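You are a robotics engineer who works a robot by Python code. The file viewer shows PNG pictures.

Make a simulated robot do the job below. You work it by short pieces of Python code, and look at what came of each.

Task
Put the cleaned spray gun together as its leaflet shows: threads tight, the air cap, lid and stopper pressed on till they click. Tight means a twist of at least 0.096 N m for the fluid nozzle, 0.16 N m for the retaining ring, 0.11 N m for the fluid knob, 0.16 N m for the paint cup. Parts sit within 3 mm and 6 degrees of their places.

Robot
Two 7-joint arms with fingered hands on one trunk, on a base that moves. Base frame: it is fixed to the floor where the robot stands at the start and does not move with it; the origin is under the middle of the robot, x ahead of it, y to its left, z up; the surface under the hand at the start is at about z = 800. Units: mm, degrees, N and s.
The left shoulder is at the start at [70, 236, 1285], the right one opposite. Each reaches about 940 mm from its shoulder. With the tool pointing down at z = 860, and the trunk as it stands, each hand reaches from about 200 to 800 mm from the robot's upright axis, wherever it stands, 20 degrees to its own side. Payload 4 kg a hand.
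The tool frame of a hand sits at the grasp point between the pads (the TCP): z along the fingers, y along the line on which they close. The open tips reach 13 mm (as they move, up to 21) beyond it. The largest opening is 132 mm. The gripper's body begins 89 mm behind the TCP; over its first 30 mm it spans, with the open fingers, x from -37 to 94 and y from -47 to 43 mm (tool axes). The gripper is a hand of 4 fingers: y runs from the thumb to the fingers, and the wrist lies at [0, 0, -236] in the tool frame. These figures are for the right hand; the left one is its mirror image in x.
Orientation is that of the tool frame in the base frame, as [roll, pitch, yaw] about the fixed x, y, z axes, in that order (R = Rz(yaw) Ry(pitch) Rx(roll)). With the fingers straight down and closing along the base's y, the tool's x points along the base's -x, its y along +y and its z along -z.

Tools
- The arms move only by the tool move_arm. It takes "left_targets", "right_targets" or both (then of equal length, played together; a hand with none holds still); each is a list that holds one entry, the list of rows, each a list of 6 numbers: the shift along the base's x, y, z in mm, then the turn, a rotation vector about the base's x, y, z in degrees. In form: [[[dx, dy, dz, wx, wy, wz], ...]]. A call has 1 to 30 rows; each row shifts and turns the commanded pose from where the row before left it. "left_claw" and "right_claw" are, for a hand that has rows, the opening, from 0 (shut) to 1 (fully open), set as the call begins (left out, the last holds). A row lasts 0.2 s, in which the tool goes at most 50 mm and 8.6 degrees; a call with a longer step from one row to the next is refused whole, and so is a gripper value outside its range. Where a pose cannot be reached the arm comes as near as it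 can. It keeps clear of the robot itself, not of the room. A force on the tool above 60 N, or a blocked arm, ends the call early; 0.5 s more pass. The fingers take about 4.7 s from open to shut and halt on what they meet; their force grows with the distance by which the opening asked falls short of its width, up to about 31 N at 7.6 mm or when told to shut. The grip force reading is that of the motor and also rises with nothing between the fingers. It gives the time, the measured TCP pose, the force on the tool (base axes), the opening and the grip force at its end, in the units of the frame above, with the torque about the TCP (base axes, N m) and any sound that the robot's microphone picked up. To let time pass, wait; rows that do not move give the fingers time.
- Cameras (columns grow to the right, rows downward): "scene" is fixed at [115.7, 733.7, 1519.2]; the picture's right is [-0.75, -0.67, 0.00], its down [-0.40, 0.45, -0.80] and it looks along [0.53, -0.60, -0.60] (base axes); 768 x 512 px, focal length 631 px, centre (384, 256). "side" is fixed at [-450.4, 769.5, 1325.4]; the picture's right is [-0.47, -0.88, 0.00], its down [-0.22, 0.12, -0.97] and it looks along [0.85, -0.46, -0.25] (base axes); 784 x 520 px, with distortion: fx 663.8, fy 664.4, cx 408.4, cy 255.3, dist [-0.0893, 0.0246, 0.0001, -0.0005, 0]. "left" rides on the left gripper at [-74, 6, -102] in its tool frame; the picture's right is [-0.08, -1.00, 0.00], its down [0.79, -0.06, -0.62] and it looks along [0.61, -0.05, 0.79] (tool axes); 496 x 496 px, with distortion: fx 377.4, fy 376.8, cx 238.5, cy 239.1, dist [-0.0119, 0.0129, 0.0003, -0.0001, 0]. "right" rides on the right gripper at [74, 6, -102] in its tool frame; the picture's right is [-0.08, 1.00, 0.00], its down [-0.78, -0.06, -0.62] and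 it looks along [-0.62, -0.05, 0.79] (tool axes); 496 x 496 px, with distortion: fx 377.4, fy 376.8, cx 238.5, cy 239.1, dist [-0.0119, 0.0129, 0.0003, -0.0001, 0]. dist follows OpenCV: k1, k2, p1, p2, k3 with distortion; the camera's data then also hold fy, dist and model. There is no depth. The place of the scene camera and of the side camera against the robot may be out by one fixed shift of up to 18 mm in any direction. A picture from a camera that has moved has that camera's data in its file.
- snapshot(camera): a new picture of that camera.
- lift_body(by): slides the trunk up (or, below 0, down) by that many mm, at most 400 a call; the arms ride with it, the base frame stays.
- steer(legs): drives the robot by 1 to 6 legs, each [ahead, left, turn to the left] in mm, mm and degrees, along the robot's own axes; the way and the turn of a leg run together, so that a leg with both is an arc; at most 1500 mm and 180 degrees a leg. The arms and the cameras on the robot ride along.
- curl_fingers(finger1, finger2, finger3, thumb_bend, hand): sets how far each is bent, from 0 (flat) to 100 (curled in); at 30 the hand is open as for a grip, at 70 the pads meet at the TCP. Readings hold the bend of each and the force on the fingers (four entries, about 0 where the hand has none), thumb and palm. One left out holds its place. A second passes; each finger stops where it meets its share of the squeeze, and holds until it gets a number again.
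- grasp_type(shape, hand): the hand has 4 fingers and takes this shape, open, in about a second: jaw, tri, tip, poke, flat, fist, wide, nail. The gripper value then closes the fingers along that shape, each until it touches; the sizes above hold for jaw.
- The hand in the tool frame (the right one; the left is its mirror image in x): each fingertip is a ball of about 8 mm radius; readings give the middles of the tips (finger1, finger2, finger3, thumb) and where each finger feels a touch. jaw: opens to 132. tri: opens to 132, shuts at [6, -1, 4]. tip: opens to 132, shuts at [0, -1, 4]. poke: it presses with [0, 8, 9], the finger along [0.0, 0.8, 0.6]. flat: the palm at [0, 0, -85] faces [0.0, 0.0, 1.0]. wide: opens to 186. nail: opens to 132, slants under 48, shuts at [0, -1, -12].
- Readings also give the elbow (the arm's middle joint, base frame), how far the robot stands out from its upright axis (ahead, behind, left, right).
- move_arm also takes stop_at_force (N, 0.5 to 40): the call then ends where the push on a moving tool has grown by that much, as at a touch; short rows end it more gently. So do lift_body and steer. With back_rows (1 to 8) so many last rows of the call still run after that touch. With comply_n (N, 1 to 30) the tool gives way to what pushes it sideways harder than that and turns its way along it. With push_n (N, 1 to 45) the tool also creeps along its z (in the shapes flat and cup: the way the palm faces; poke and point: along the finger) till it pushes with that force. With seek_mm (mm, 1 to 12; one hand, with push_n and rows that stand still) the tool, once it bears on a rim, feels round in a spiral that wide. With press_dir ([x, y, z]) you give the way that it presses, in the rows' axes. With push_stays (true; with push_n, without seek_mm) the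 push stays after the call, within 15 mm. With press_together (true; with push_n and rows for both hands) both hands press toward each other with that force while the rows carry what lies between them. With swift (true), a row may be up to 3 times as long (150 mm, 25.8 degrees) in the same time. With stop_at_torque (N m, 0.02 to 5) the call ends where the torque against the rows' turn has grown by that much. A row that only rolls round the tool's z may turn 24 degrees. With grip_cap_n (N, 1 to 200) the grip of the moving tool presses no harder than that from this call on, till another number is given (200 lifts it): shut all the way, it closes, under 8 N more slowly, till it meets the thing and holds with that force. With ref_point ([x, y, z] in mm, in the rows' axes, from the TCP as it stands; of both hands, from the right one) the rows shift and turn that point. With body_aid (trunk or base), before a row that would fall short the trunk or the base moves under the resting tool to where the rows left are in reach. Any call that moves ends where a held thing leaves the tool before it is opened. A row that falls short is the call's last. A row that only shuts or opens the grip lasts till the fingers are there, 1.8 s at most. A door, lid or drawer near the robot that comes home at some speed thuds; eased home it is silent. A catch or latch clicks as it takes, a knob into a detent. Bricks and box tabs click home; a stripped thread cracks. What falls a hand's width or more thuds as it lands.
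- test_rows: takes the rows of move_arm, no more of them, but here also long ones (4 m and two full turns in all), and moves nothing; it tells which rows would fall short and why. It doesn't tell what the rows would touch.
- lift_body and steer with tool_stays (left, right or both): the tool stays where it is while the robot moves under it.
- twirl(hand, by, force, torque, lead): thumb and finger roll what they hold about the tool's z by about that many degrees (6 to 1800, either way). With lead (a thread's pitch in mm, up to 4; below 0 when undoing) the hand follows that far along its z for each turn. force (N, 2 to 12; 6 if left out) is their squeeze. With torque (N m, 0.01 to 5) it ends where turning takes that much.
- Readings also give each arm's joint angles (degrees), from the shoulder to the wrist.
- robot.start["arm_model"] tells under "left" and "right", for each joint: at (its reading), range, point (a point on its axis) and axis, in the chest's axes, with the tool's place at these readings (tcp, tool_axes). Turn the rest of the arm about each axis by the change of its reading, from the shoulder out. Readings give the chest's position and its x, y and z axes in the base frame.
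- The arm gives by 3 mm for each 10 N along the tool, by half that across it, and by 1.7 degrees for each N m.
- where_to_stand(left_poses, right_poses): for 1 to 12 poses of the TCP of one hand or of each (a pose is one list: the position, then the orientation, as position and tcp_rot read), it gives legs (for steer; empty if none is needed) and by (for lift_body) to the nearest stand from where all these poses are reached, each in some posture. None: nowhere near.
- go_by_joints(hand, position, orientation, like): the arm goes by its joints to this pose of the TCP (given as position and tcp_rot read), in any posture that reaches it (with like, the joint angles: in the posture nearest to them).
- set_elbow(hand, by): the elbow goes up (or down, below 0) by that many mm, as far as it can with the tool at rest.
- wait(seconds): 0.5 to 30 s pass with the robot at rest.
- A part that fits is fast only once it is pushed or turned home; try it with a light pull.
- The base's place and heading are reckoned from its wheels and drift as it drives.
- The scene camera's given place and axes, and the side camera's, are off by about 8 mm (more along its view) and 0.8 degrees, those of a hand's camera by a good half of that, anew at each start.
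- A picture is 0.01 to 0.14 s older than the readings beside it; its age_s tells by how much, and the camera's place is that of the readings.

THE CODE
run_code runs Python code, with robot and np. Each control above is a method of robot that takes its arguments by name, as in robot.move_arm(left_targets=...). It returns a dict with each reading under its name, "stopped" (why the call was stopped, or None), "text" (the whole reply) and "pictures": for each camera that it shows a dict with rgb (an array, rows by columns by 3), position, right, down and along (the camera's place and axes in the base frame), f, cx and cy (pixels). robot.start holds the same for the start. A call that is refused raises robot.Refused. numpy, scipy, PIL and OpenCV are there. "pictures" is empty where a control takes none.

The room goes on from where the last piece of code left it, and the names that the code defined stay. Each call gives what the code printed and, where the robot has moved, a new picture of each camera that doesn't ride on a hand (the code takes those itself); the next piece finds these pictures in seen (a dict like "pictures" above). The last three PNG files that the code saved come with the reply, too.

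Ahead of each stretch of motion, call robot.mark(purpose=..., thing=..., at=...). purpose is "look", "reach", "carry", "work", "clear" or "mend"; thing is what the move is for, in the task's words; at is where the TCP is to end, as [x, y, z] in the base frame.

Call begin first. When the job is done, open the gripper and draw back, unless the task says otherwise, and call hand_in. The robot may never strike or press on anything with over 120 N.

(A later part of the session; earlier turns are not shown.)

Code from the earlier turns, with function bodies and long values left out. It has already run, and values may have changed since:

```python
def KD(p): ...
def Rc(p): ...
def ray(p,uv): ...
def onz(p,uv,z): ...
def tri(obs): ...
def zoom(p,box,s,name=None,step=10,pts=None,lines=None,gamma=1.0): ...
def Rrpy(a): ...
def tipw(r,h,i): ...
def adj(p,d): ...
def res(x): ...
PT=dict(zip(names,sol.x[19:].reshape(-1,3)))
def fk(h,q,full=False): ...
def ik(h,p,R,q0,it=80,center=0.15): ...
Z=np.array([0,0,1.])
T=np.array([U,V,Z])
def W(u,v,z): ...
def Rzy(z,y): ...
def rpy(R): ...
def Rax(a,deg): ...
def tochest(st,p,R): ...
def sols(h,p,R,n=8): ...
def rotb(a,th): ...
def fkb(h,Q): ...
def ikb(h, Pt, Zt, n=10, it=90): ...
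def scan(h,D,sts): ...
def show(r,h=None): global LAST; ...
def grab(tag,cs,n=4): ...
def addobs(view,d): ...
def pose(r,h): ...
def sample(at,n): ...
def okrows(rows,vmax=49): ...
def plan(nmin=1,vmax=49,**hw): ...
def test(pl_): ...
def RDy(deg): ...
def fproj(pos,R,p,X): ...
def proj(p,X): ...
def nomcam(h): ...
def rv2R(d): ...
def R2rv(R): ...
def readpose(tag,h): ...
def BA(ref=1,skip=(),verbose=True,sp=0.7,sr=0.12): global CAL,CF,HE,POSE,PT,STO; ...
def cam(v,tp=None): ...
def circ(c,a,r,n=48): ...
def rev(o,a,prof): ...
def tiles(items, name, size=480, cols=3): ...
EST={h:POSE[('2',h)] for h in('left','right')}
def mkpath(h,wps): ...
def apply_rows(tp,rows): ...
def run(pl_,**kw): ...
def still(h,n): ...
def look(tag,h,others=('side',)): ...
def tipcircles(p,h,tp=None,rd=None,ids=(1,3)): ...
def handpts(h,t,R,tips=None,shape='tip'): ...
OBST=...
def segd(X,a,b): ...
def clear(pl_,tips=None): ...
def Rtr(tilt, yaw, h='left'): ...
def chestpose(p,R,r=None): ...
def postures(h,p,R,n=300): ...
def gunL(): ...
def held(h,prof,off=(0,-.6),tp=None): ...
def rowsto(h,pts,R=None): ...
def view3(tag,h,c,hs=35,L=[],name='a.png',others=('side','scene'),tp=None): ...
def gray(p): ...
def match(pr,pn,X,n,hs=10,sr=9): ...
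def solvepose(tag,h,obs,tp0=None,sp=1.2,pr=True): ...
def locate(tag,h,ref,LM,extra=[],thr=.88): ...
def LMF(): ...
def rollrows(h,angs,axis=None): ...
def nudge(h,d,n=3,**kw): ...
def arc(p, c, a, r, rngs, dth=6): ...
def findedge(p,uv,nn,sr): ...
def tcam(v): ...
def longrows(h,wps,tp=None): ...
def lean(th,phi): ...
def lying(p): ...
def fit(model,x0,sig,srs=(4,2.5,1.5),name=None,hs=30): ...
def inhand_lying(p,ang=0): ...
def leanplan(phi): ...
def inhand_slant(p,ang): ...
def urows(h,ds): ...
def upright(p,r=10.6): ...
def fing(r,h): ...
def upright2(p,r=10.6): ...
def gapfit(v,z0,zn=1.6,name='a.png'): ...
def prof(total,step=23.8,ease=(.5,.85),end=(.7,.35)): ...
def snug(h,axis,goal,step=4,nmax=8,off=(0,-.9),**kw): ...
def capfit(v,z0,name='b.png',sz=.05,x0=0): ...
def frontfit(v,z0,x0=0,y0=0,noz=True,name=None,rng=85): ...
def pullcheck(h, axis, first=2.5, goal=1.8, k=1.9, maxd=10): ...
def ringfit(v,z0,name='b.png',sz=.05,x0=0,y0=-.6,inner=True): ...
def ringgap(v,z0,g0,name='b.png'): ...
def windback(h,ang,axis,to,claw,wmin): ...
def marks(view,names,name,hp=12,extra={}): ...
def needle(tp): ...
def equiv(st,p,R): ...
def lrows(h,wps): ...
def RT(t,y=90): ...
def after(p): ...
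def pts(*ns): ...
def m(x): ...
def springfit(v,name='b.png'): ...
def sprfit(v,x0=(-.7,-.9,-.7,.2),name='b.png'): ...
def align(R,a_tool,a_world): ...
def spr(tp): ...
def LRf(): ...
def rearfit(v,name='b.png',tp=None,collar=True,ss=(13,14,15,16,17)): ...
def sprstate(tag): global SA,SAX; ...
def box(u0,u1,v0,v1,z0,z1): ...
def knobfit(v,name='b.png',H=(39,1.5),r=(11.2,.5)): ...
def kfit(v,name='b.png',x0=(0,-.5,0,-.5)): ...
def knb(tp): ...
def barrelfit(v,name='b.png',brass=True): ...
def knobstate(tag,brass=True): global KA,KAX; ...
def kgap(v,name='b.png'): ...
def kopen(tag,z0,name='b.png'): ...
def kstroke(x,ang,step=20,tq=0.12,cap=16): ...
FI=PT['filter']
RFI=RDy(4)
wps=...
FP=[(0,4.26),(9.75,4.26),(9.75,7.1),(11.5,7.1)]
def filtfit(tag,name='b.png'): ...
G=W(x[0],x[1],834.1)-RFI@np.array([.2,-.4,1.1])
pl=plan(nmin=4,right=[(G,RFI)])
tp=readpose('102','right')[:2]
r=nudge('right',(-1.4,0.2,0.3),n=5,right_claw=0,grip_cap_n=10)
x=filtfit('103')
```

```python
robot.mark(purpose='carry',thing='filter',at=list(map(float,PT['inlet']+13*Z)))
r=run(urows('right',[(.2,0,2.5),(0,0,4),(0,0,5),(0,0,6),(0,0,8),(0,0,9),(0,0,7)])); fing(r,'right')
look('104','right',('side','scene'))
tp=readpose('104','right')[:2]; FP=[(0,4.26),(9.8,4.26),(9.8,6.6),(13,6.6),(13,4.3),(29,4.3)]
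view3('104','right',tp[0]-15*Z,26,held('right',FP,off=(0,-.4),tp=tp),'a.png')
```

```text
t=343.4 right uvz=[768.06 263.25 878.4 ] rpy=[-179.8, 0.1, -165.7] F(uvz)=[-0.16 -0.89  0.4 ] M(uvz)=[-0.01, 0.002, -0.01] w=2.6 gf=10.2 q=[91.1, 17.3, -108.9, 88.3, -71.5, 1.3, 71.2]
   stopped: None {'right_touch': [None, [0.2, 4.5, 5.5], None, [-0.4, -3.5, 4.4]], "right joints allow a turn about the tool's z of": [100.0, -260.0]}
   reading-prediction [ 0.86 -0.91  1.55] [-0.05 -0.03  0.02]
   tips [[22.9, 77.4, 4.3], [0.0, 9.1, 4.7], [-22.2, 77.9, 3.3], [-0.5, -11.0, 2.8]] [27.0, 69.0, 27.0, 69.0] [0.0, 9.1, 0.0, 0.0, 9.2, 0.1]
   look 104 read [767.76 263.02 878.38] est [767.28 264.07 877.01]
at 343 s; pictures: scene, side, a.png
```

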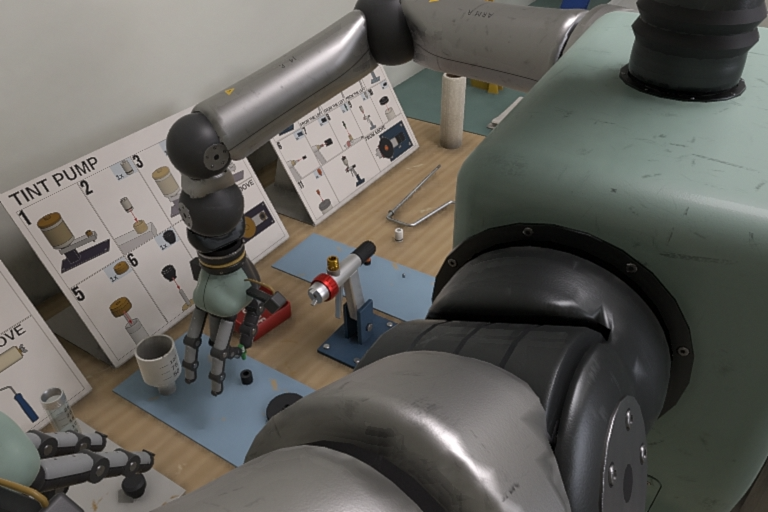

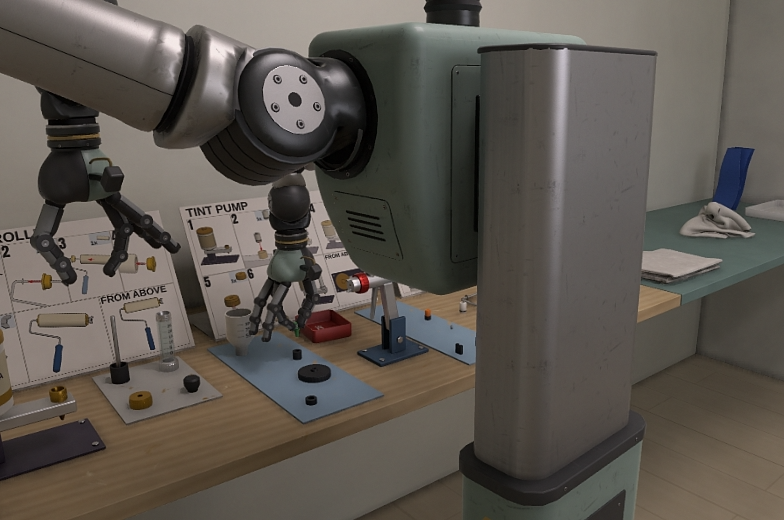

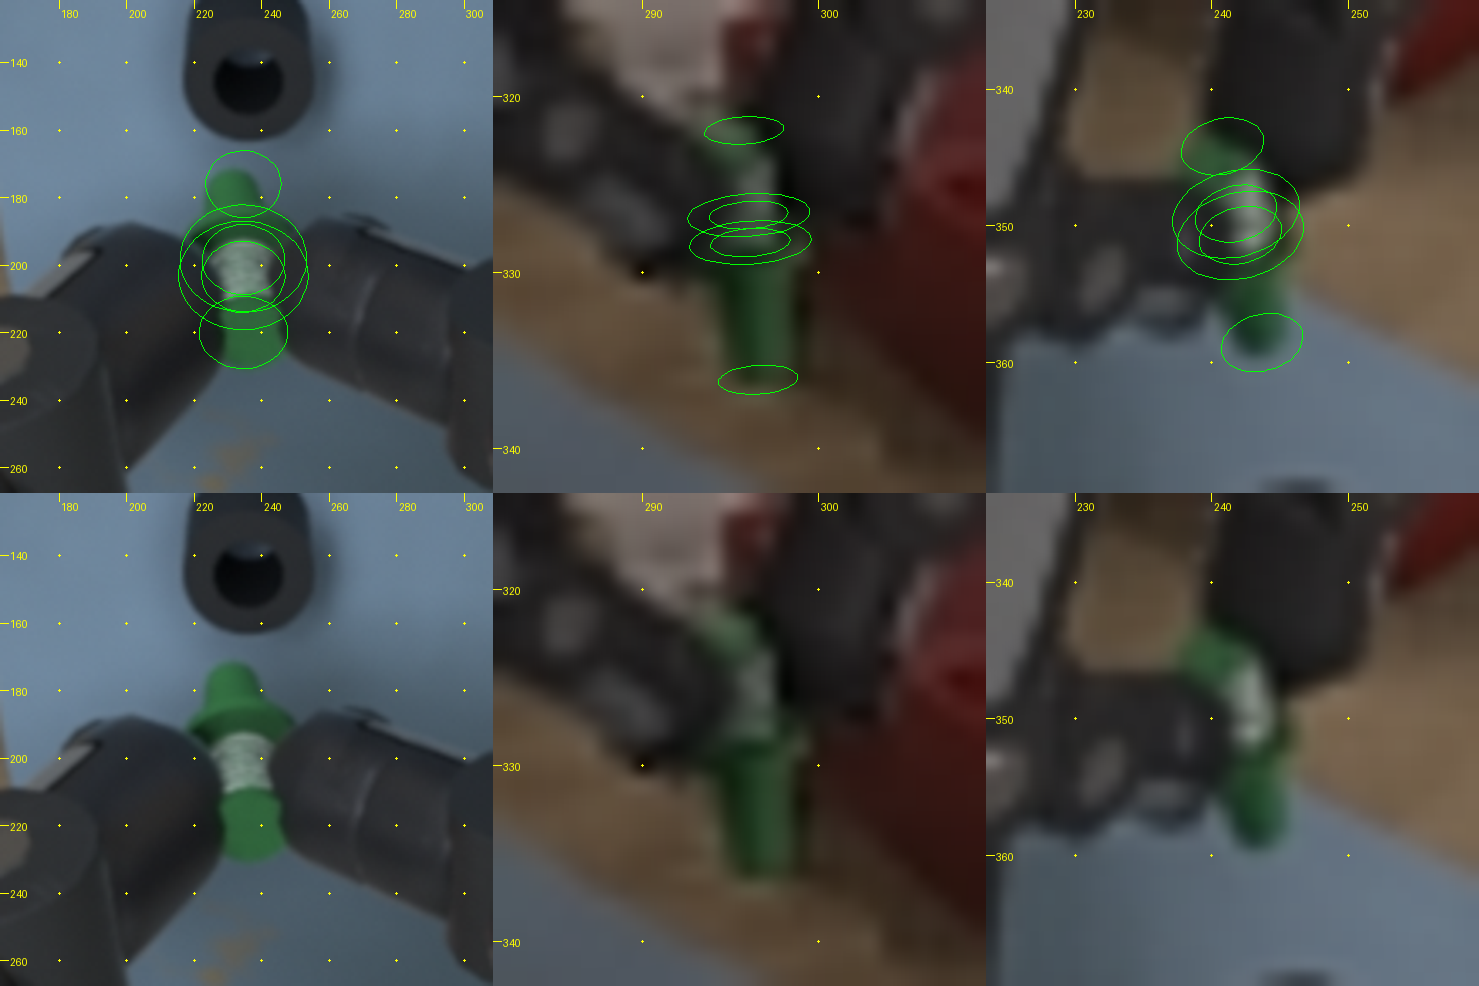

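```python
BA(ref=2,verbose=False); pts('rear','inlet','cup','lid','stopper'); INL=PT['inlet']; REAR=PT['rear']
FA=np.array([-.3,-1.6,28.]); FAX=FA-[0,.1,0]; FAX/=np.linalg.norm(FAX); OBST['filter']=(W(768,264,803),W(768,264,815),9)
R1=align(RFI,FAX,-Z); P1=INL+8*Z-R1@FA; print(T@P1)
pl=plan(right=[(W(755,245,975),RFI),(W(712,188,1040),R1),(P1+W(3,4,12),R1),(P1,R1)]); test(pl); clear(pl); clear(pl,tips=[[0,0,20]]*4)
r=run(pl); fing(r,'right')
look('105','right',('side','scene'))
tp=readpose('105','right')[:2]
def flt(tp): return rev(tp[0]+tp[1]@FA,-tp[1]@FAX,[(0,3),(15,6.6),(28,4.26)])
view3('105','right',INL+8*Z,26,flt(tp)+rev(INL,-Z,[(0,5.2),(0,7.8)]),'a.png',others=('scene',))
```

```text
{'rear': [679.6, 86.2, 959.9], 'inlet': [679.0, 150.3, 996.6], 'cup': [857.3, 340.2, 890.3], 'lid': [676.7, 278.9, 818.8], 'stopper': [780.8, -76.7, 825.3]}
[ 679.04  150.22 1032.69]
rows 8 every row is in reach
right fingertips at the last pose, as now bent (base frame): [[601.0, 337.0, 1034.0], [640.0, 277.0, 1028.0], [645.0, 349.0, 1034.0], [645.0, 257.0, 1029.0]]
right clearance {'barrel': (44, 7), 'inlet': (22, 7), 'cup': (33, 0), 'nozzle': (42, 7)}
right clearance {'barrel': (28, 7), 'inlet': (5, 7), 'grip': (41, 7), 'filter': (34, 0), 'nozzle': (28, 7)}
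t=345.5 right uvz=[ 678.52  149.61 1032.  ] rpy=[176.5, -0.8, -165.8] F(uvz)=[-0.07 -0.39  1.  ] M(uvz)=[0.017, 0.038, 0.0] w=2.6 gf=10.7 q=[121.1, 41.9, -116.7, 124.3, -69.5, 17.1, 80.5]
   stopped: None {'right_touch': [None, [0.3, 3.9, 5.3], None, [0.2, -4.3, 3.5]], "right joints allow a turn about the tool's z of": [90.0, -250.0]}
   reading-prediction [-0.53 -0.61 -0.69] [ 0.01  0.19 -0.02]
   tips [[22.9, 77.4, 4.3], [0.0, 9.1, 4.7], [-22.2, 77.9, 3.3], [-0.5, -11.0, 2.8]] [27.0, 69.0, 27.0, 69.0] [0.0, 9.1, 0.1, 0.0, 9.1, 0.0]
   look 105 read [ 678.96  150.07 1032.39] est [ 678.86  150.   1032.45]
at 345 s; pictures: scene, side, a.png
```

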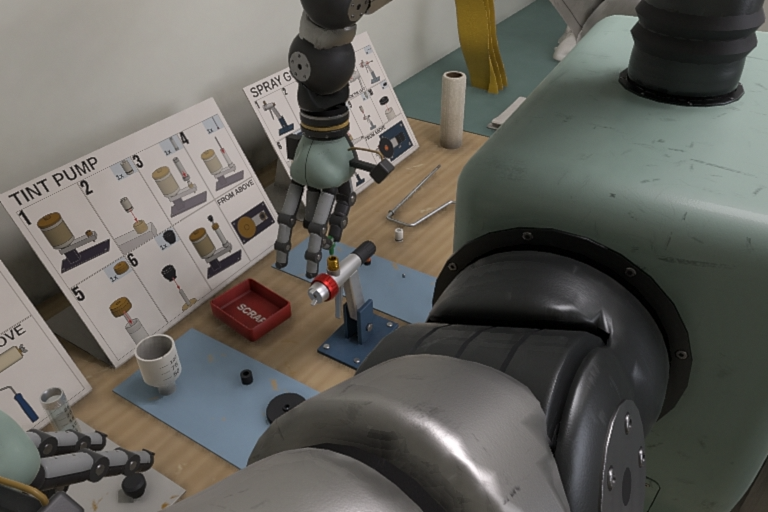

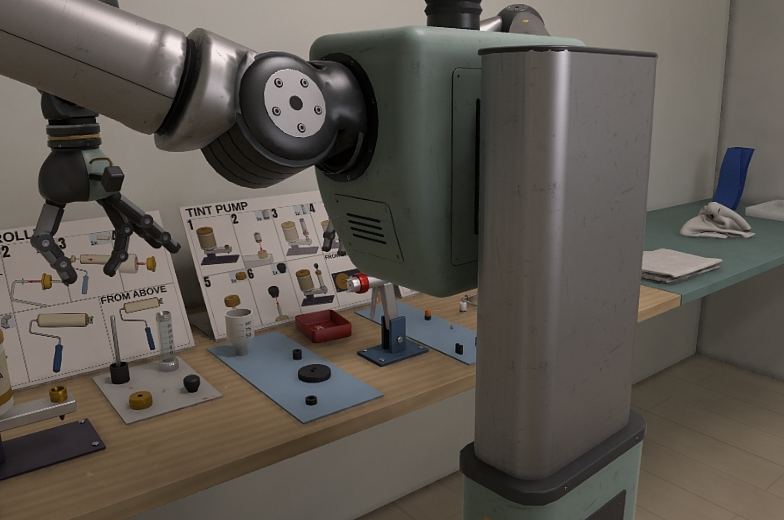

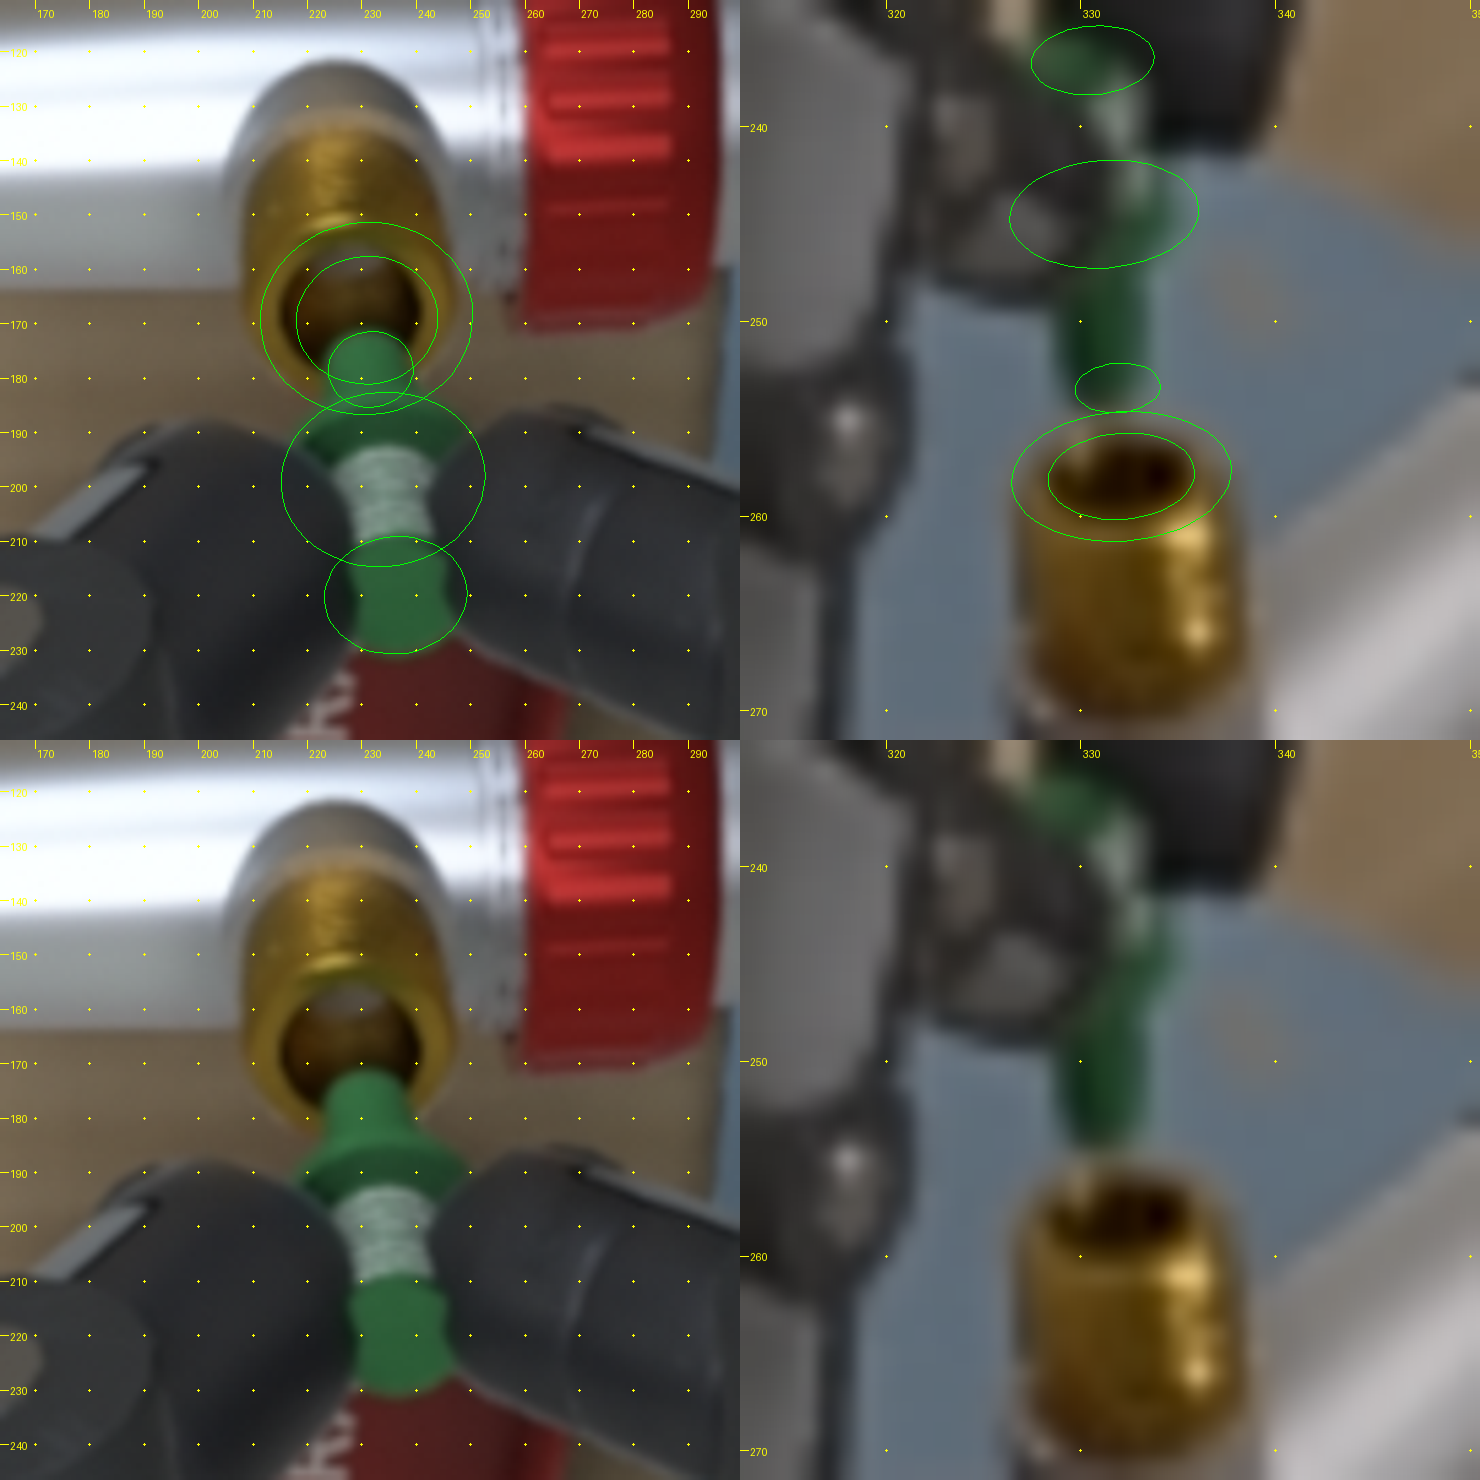

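```python
addobs('105_right',dict(inlet=(227.9,167.1)))
robot.mark(purpose='work',thing='filter',at=list(map(float,INL+13*Z)))
r=run(urows('right',[(-.6,-.8,-1.2),(-.3,-.4,-2),(0,0,-2.2),(0,0,-2),(0,0,-2),(0,0,-2.2),(0,0,-2.5),(0,0,-2.5),(0,0,-2),(0,0,-1.5)]+[(0,0,-.9)]*7),stop_at_force=3)
look('106','right',('scene',)); fing(r,'right')
tp=readpose('106','right')[:2]
view3('106','right',INL+3*Z,24,flt(tp)+rev(INL,-Z,[(0,5.2),(0,7.8)]),'a.png',others=('scene',))
```

```text
t=349.3 right uvz=[ 679.76  149.18 1010.2 ] rpy=[176.5, -0.6, -165.8] F(uvz)=[-1.24  1.04  0.6 ] M(uvz)=[0.012, 0.008, -0.02] w=2.6 gf=10.0 q=[118.3, 42.1, -117.7, 124.0, -68.4, 13.9, 79.8]
   stopped: stopped in row 17 (right hand): the force on the tool changed by as much as was asked; the commanded pose now lies on the row's line, as far along as the tool got {'right_touch': [None, [-0.4, 4.0, 4.9], None, [0.0, -3.7, 4.0]], "right joints allow a turn about the tool's z of": [90.0, -250.0], 'stopped in row 17 (right hand)': "the force on the tool changed by as much as was asked; the commanded pose now lies on the row's line, as far along as the tool got"}
   reading-prediction [1.8  0.38 4.15] [ 0.02 -0.11 -0.01]
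   look 106 read [ 679.32  148.57 1010.31] est [ 679.76  149.18 1010.2 ]
   tips [[22.9, 77.4, 4.3], [0.0, 9.1, 4.7], [-22.2, 77.9, 3.3], [-0.5, -11.0, 2.8]] [27.0, 69.0, 27.0, 69.0] [0.0, 10.3, 0.0, 0.0, 9.1, 0.0]
at 349 s; pictures: scene, side, a.png
```

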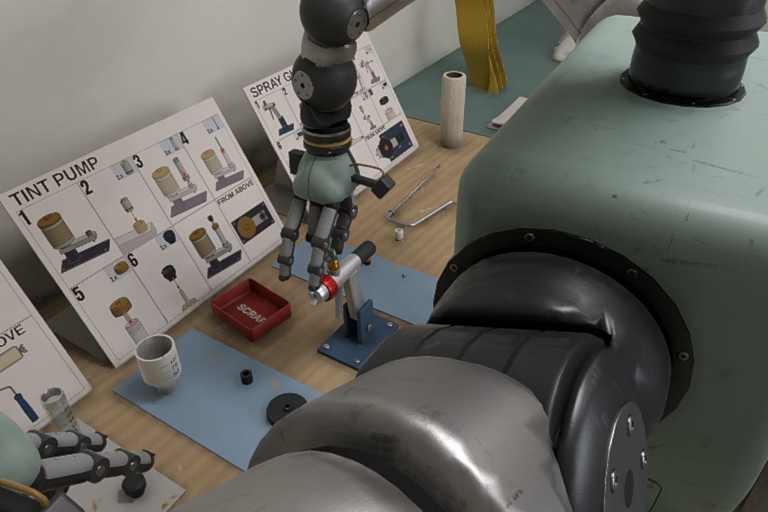

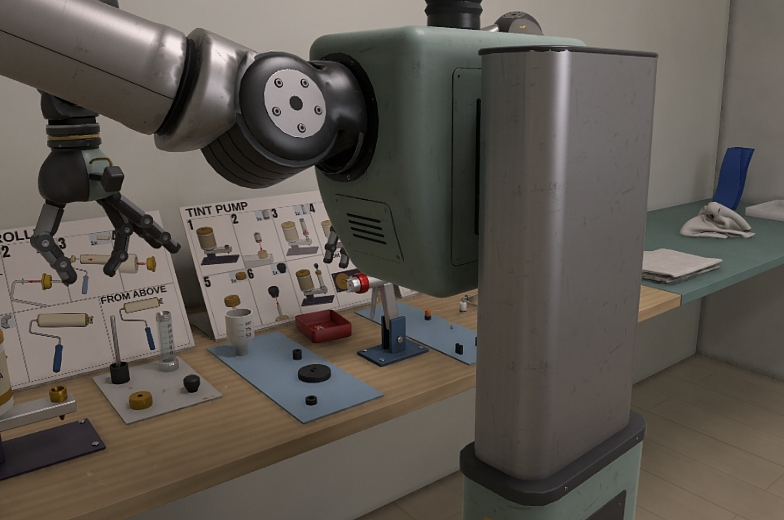

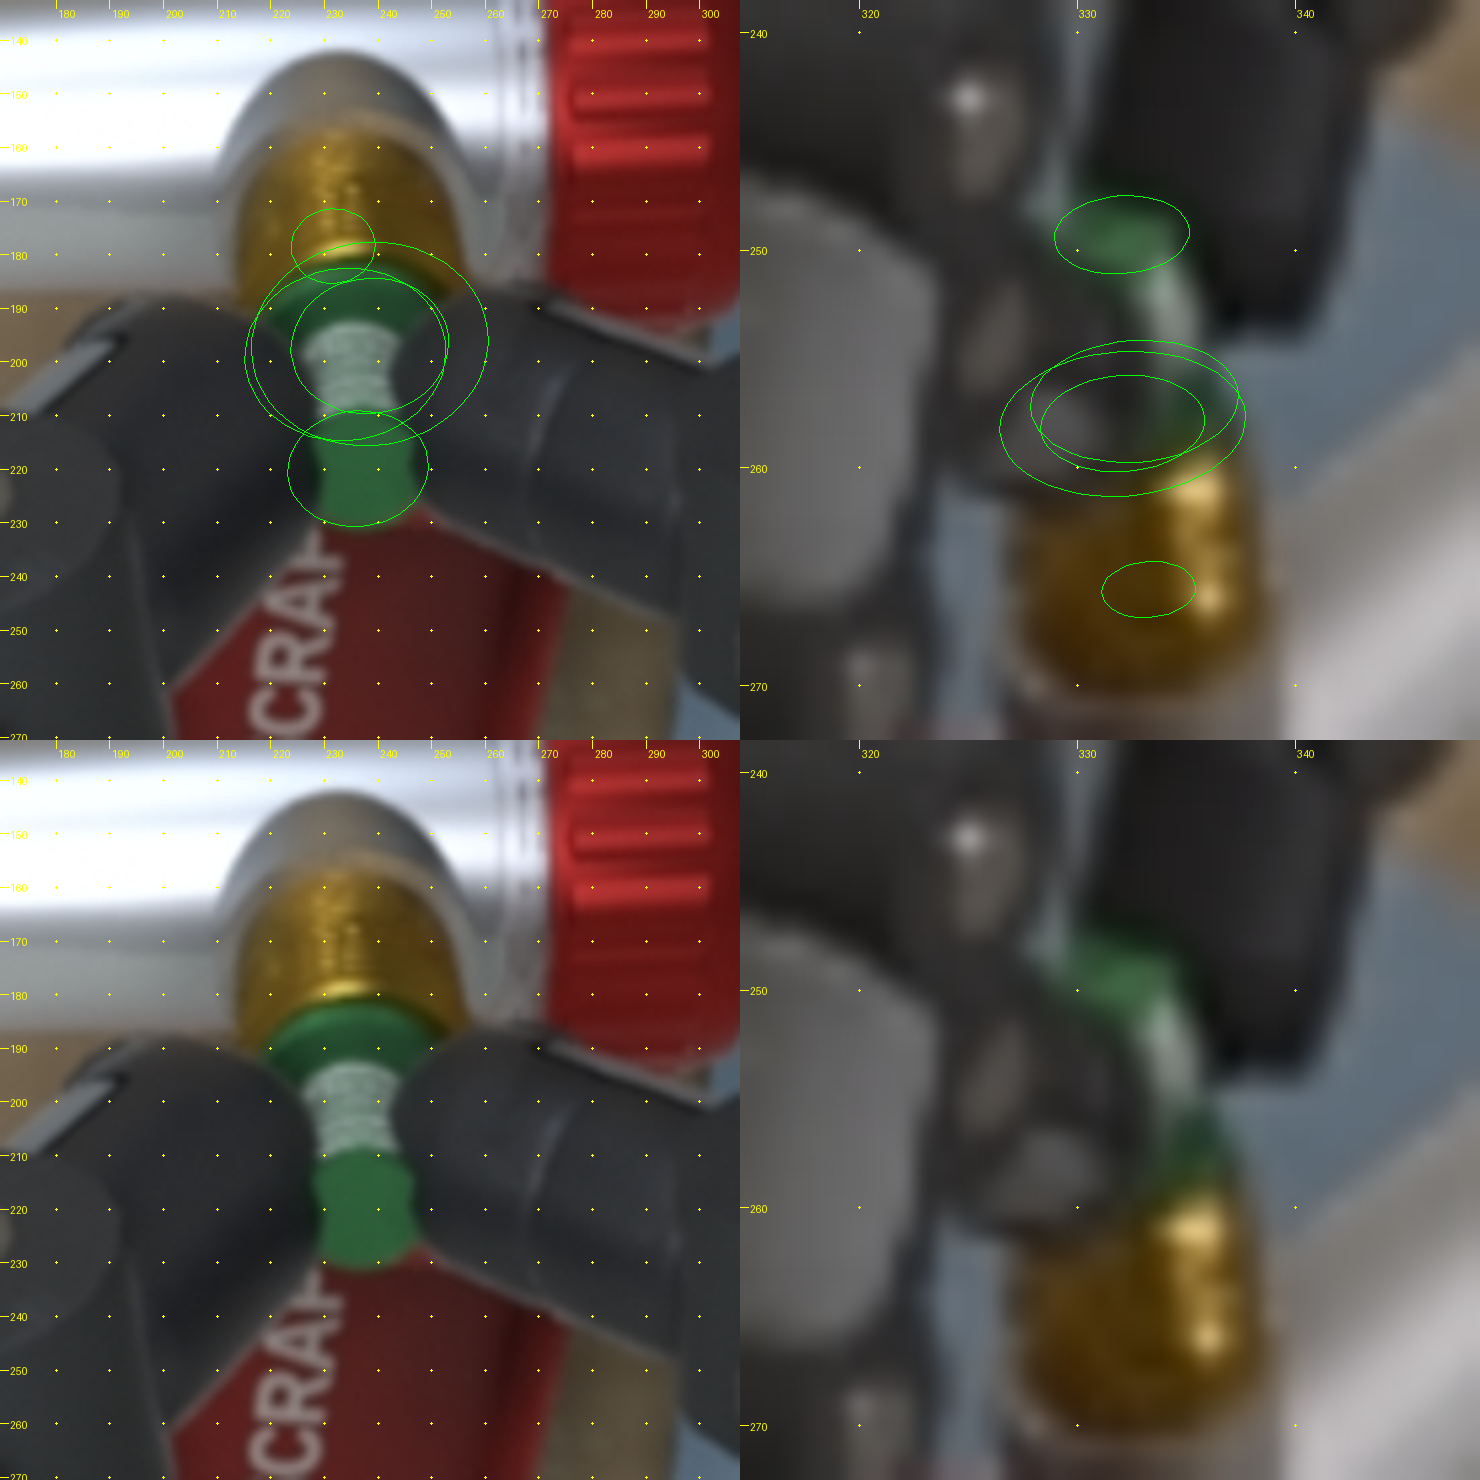

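```python
r=run(still('right',4),push_n=2.5,press_dir=[0,0,-1]); print(T@np.array(r['right_mean force']))
look('107','right',())
robot.mark(purpose='clear',thing='filter',at=list(map(float,INL+45*Z)))
r=run(still('right',3),right_claw=0.25)
look('108','right',('scene',))
L=rev(INL+13*Z,-Z,[(0,4.26),(9.8,6.6),(13,6.6)])
tiles([(cam('107_right'),INL,22,[]),(cam('108_right'),INL,22,[]),(cam('108_scene'),INL,22,L),(cam('108_scene'),INL,22,[])],'a.png',size=700,cols=2)
CU=PT['cup']; CP=[(0,27),(0,24.5),(50,27),(68,13),(86.7,13)]
tiles([(cam(v),CU-42*Z,62,rev(CU,-Z,CP)) for v in('100_right','72_scene','72_side','71_right')],'b.png',size=740,cols=2)
```

```text
t=350.3 right uvz=[ 679.33  149.06 1009.9 ] rpy=[176.5, -0.6, -165.8] F(uvz)=[0.22 1.79 2.2 ] M(uvz)=[-0.002, -0.01, -0.02] w=2.4 gf=10.1 q=[118.2, 42.1, -117.7, 124.1, -68.4, 13.8, 79.8]
   stopped: None {'left_mean force': [0.06, 0.04, -0.18], 'right_mean force': [-1.02, 1.5, 1.89], 'right_touch': [None, [-0.3, 3.6, 5.3], None, [-0.3, -3.9, 3.7]], "right joints allow a turn about the tool's z of": [90.0, -250.0]}
   reading-prediction [-0.43 -0.13 -0.3 ] [0. 0. 0.]
[-0.74  1.66  1.89]
   look 107 read [ 678.9   148.42 1010.08] est [ 679.33  149.06 1009.9 ]
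t=352.3 right uvz=[ 679.2   148.88 1008.9 ] rpy=[176.5, -0.8, -165.8] F(uvz)=[-0.47  0.19 -0.4 ] M(uvz)=[-0.013, -0.018, -0.04] w=34.1 gf=0.1 q=[118.2, 42.1, -117.7, 124.2, -68.4, 13.8, 79.9]
   stopped: None {'left_mean force': [-0.19, -0.08, -0.07], 'right_mean force': [0.07, 0.2, 0.73], "right joints allow a turn about the tool's z of": [90.0, -250.0]}
   reading-prediction [-0.13 -0.18 -1.  ] [-0.01  0.2   0.  ]
   look 108 read [ 677.9   148.37 1009.14] est [ 679.32  149.04 1009.8 ]
at 352 s; pictures: scene, side, a.png, b.png
```

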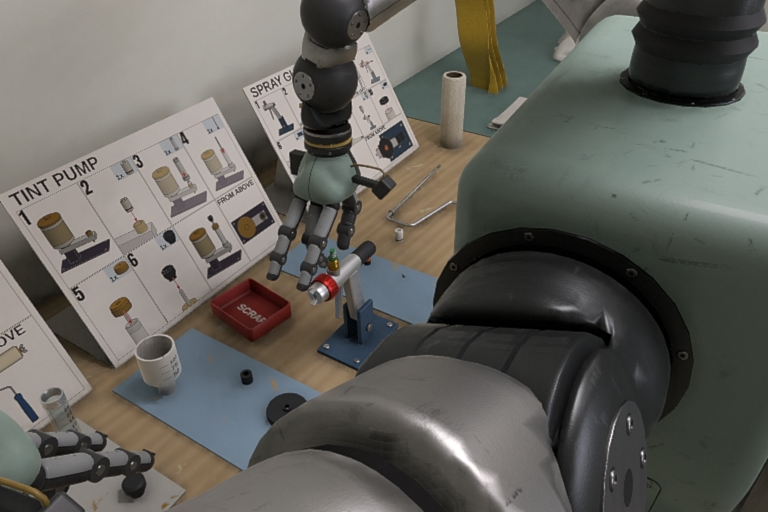

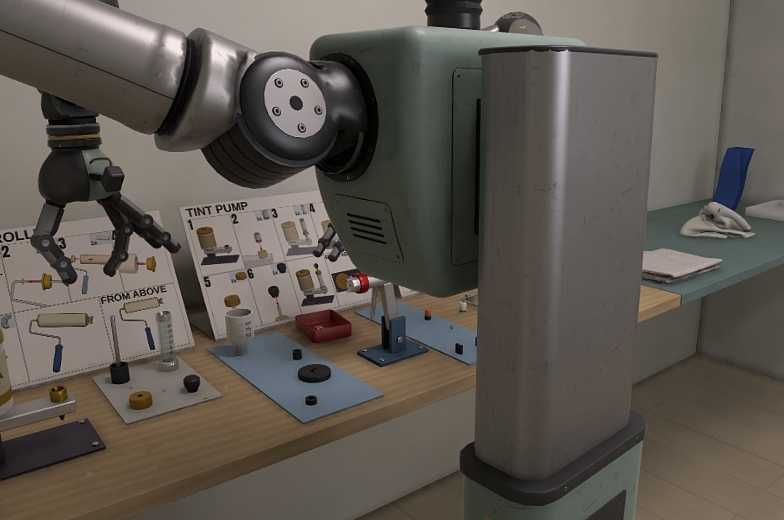

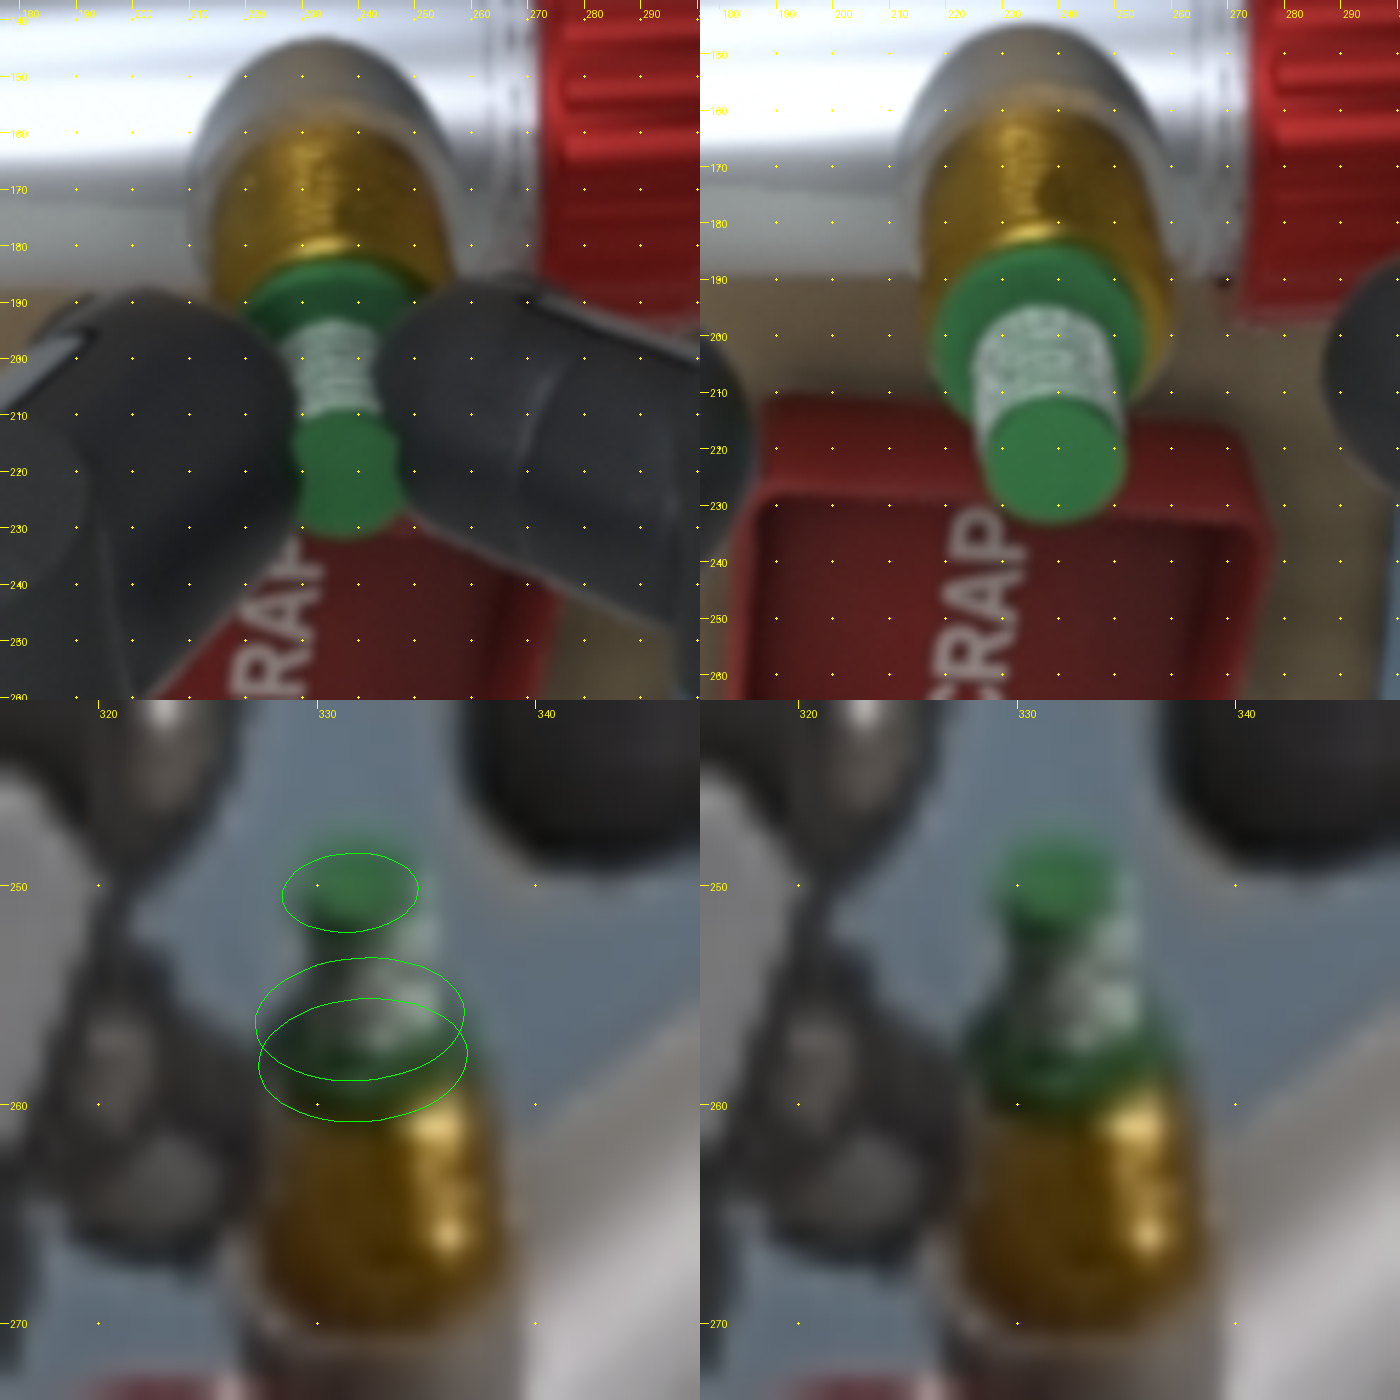

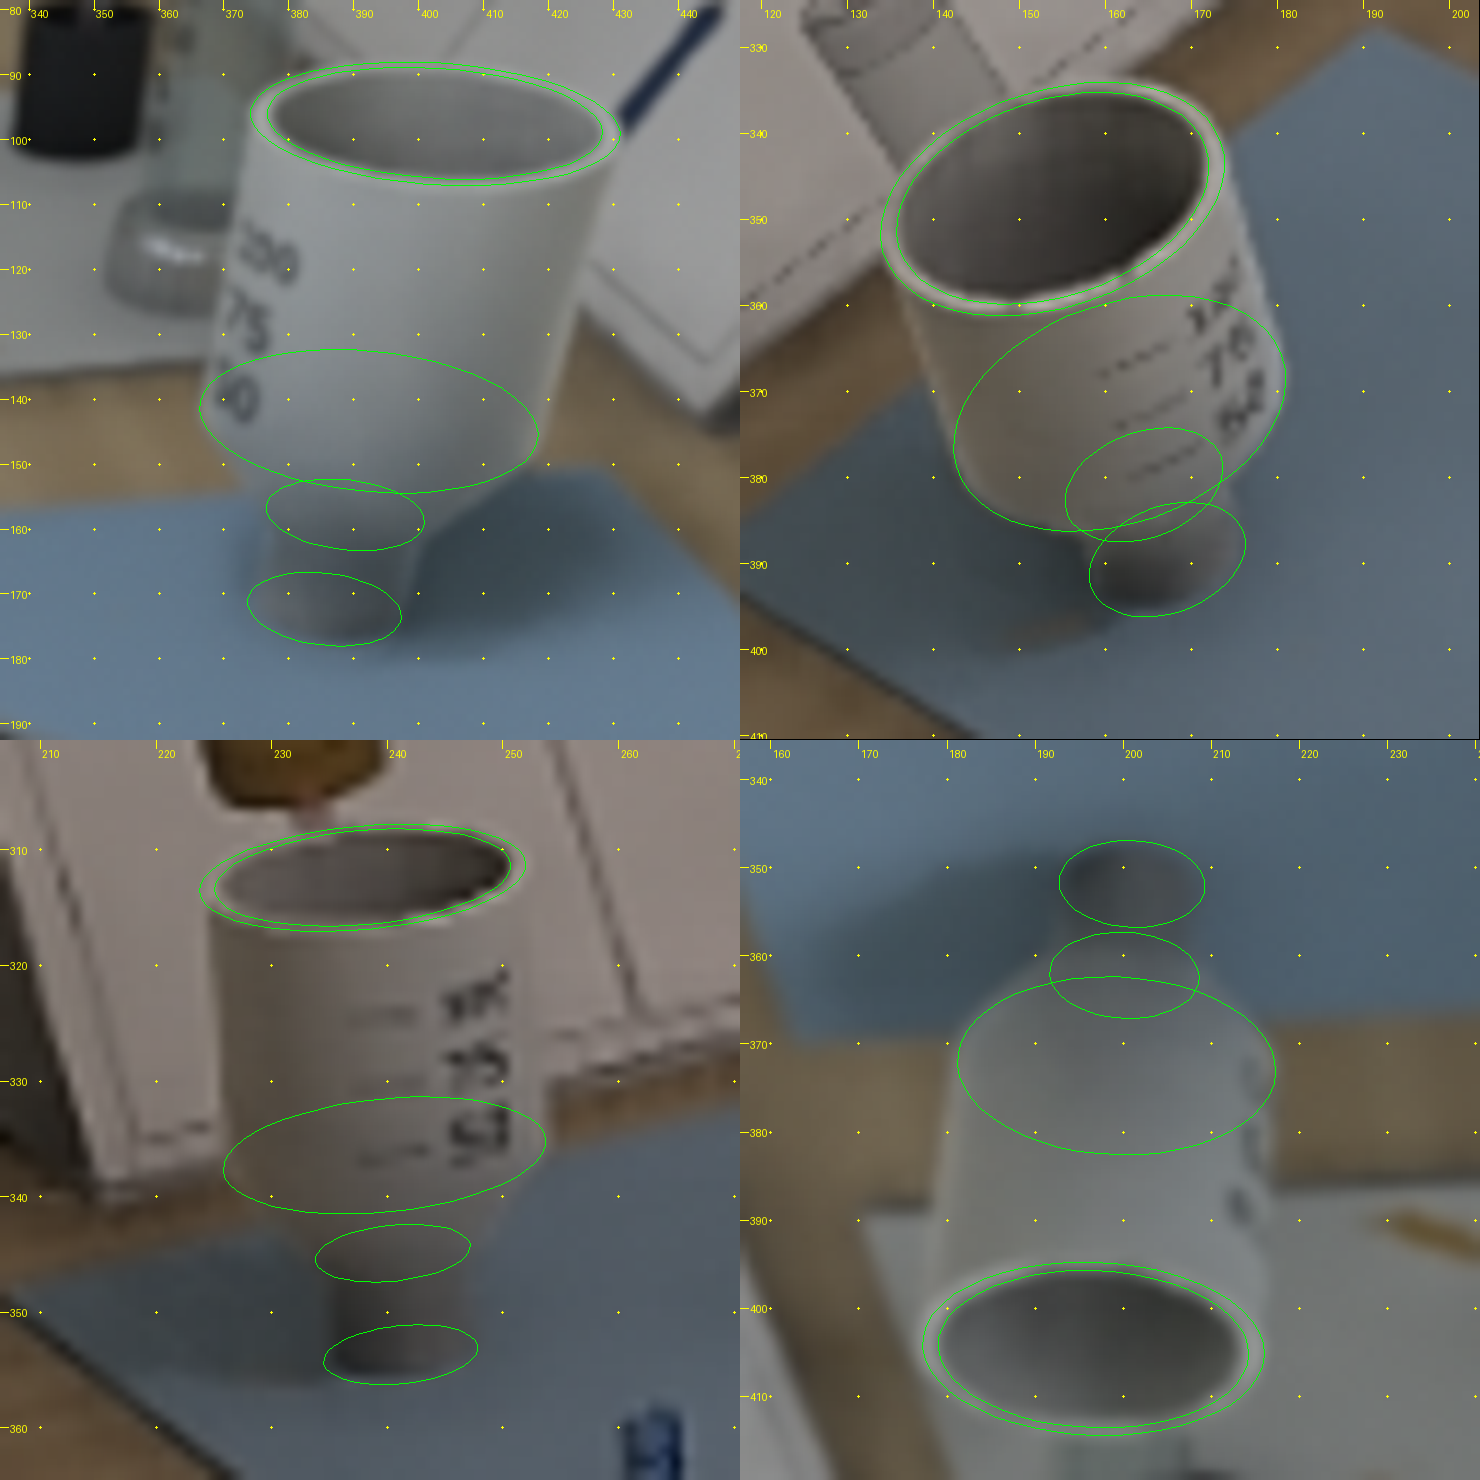

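```python
OBST['inlet']=(W(679,150,960),W(679,150,1003),9)
robot.mark(purpose='reach',thing='paint cup',at=list(map(float,CU-9*Z)))
r=robot.grasp_type(shape='jaw',hand='right'); show(r,'right'); fing(r,'right')
RC=RDy(120)
wps=[(W(690,160,1045),RDy(12)),(W(790,265,1030),RDy(70)),(CU+W(-4,-4,70),RDy(114)),(CU+W(0,0,32),RC)]
pl=plan(right=wps); test(pl); clear(pl)
pl2={'right_targets':[pl['right_targets'][0]+longrows('right',[(CU-9*Z,RC),(CU+100*Z,RDy(130)),(W(770,250,1100),RDy(190)),(W(679,150,1105),RDy(240)),(W(679,150,1062),RDy(240))]+[(W(679,150,1060),RDy(240-a)) for a in(80,160,240,315)],tp=wps[-1])['right_targets'][0]]}; test(pl2)
```

```text
t=353.2 right uvz=[ 679.2   148.88 1008.9 ] rpy=[176.5, -0.8, -165.8] F(uvz)=[-0.38 -0.44 -0.6 ] M(uvz)=[0.012, 0.008, 0.0] w=131.7 gf=0.2 q=[118.2, 42.1, -117.7, 124.2, -68.4, 13.8, 79.9]
   tips [[23.0, 74.8, 5.0], [0.5, 71.2, 5.8], [-23.3, 74.9, 5.3], [0.2, -73.1, 5.5]] [29.0, 32.0, 29.0, 32.0] [0.1, 0.1, 0.0, 0.0, 0.0, 0.0]
rows 16 every row is in reach
right fingertips at the last pose, as now bent (base frame): [[740.0, 419.0, 917.0], [728.0, 439.0, 916.0], [711.0, 454.0, 917.0], [839.0, 532.0, 917.0]]
right clearance {'barrel': (31, 0), 'cup': (42, 15), 'nozzle': (38, 0), 'tail': (29, 0)}
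rows 25 every row is in reach
right fingertips at the last pose, as now bent (base frame): [[699.0, 319.0, 1054.0], [705.0, 297.0, 1053.0], [719.0, 278.0, 1054.0], [575.0, 235.0, 1054.0]]
at 353 s; pictures: scene, side
```

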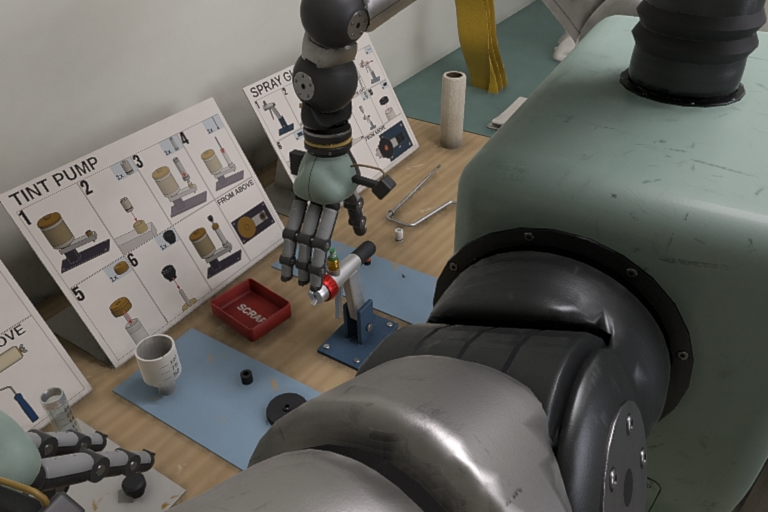

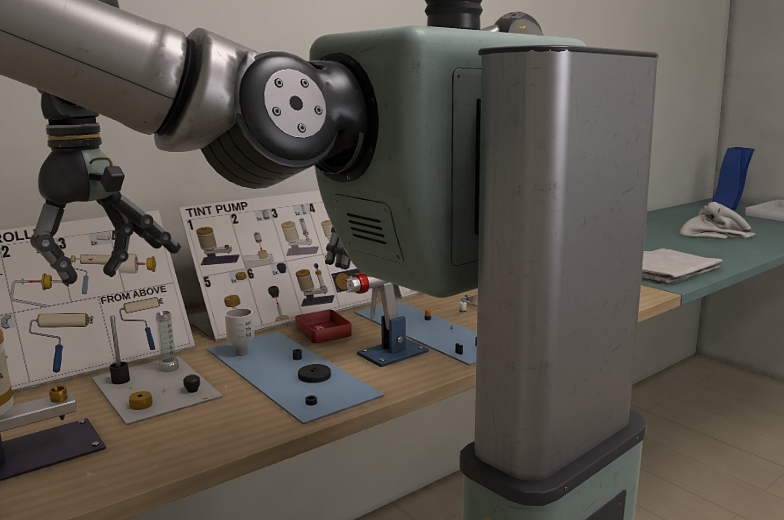

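```python
clear(pl,tips=[[23,44,5],[0,44,5],[-23,44,5],[0,-46,4]])
r=run(pl,right_claw=0.55); fing(r,'right')
look('109','right',('side','scene'))
def cupfit(tag,name='b.png'):
    p=cam(tag+'_right'); t,R=readpose(tag,'right')[:2]; c=T@CU
    def m(x):
        o=W(x[0],x[1],c[2])
        return [(p,o,Z,x[2],[(0,354)]),(p,o,Z,x[3],[(110,250)])]
    x=fit(m,[c[0],c[1],24.3,27],[3,3,.7,.7],srs=(6,3,1.5),name=name,hs=50)
    print('cup top in tool',R.T@(W(x[0],x[1],c[2])-t)); return x
x=cupfit('109')
```

```text
right clearance {'barrel': (29, 0), 'inlet': (28, 0), 'grip': (36, 0), 'cup': (21, 15), 'nozzle': (30, 0), 'tail': (34, 0)}
t=357.1 right uvz=[856.01 339.28 921.2 ] rpy=[179.6, 0.2, -49.8] F(uvz)=[ 0.04  0.81 -0.4 ] M(uvz)=[0.007, 0.039, 0.0] w=73.4 gf=0.1 q=[101.4, -5.3, -128.2, 58.5, -60.6, 29.6, -48.2]
   stopped: None {"right joints allow a turn about the tool's z of": [240.0, -140.0]}
   reading-prediction [-1.32 -0.9  -1.05] [-0.03  0.45  0.  ]
   tips [[23.9, 44.0, 5.6], [0.1, 43.5, 4.7], [-22.6, 43.6, 4.8], [0.2, -46.3, 3.6]] [48.0, 48.0, 48.0, 48.0] [0.0, 0.0, 0.0, 0.0, 0.0, 0.0]
   look 109 read [856.57 339.34 921.15] est [856.87 339.86 921.88]
fit [857.39 339.19  24.3   26.92] sd [0.07 0.08 0.06 0.13] rms 0.18 [60, 24]
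cup top in tool [ 0.6  -0.83 30.9 ]
at 357 s; pictures: scene, side, b.png
```

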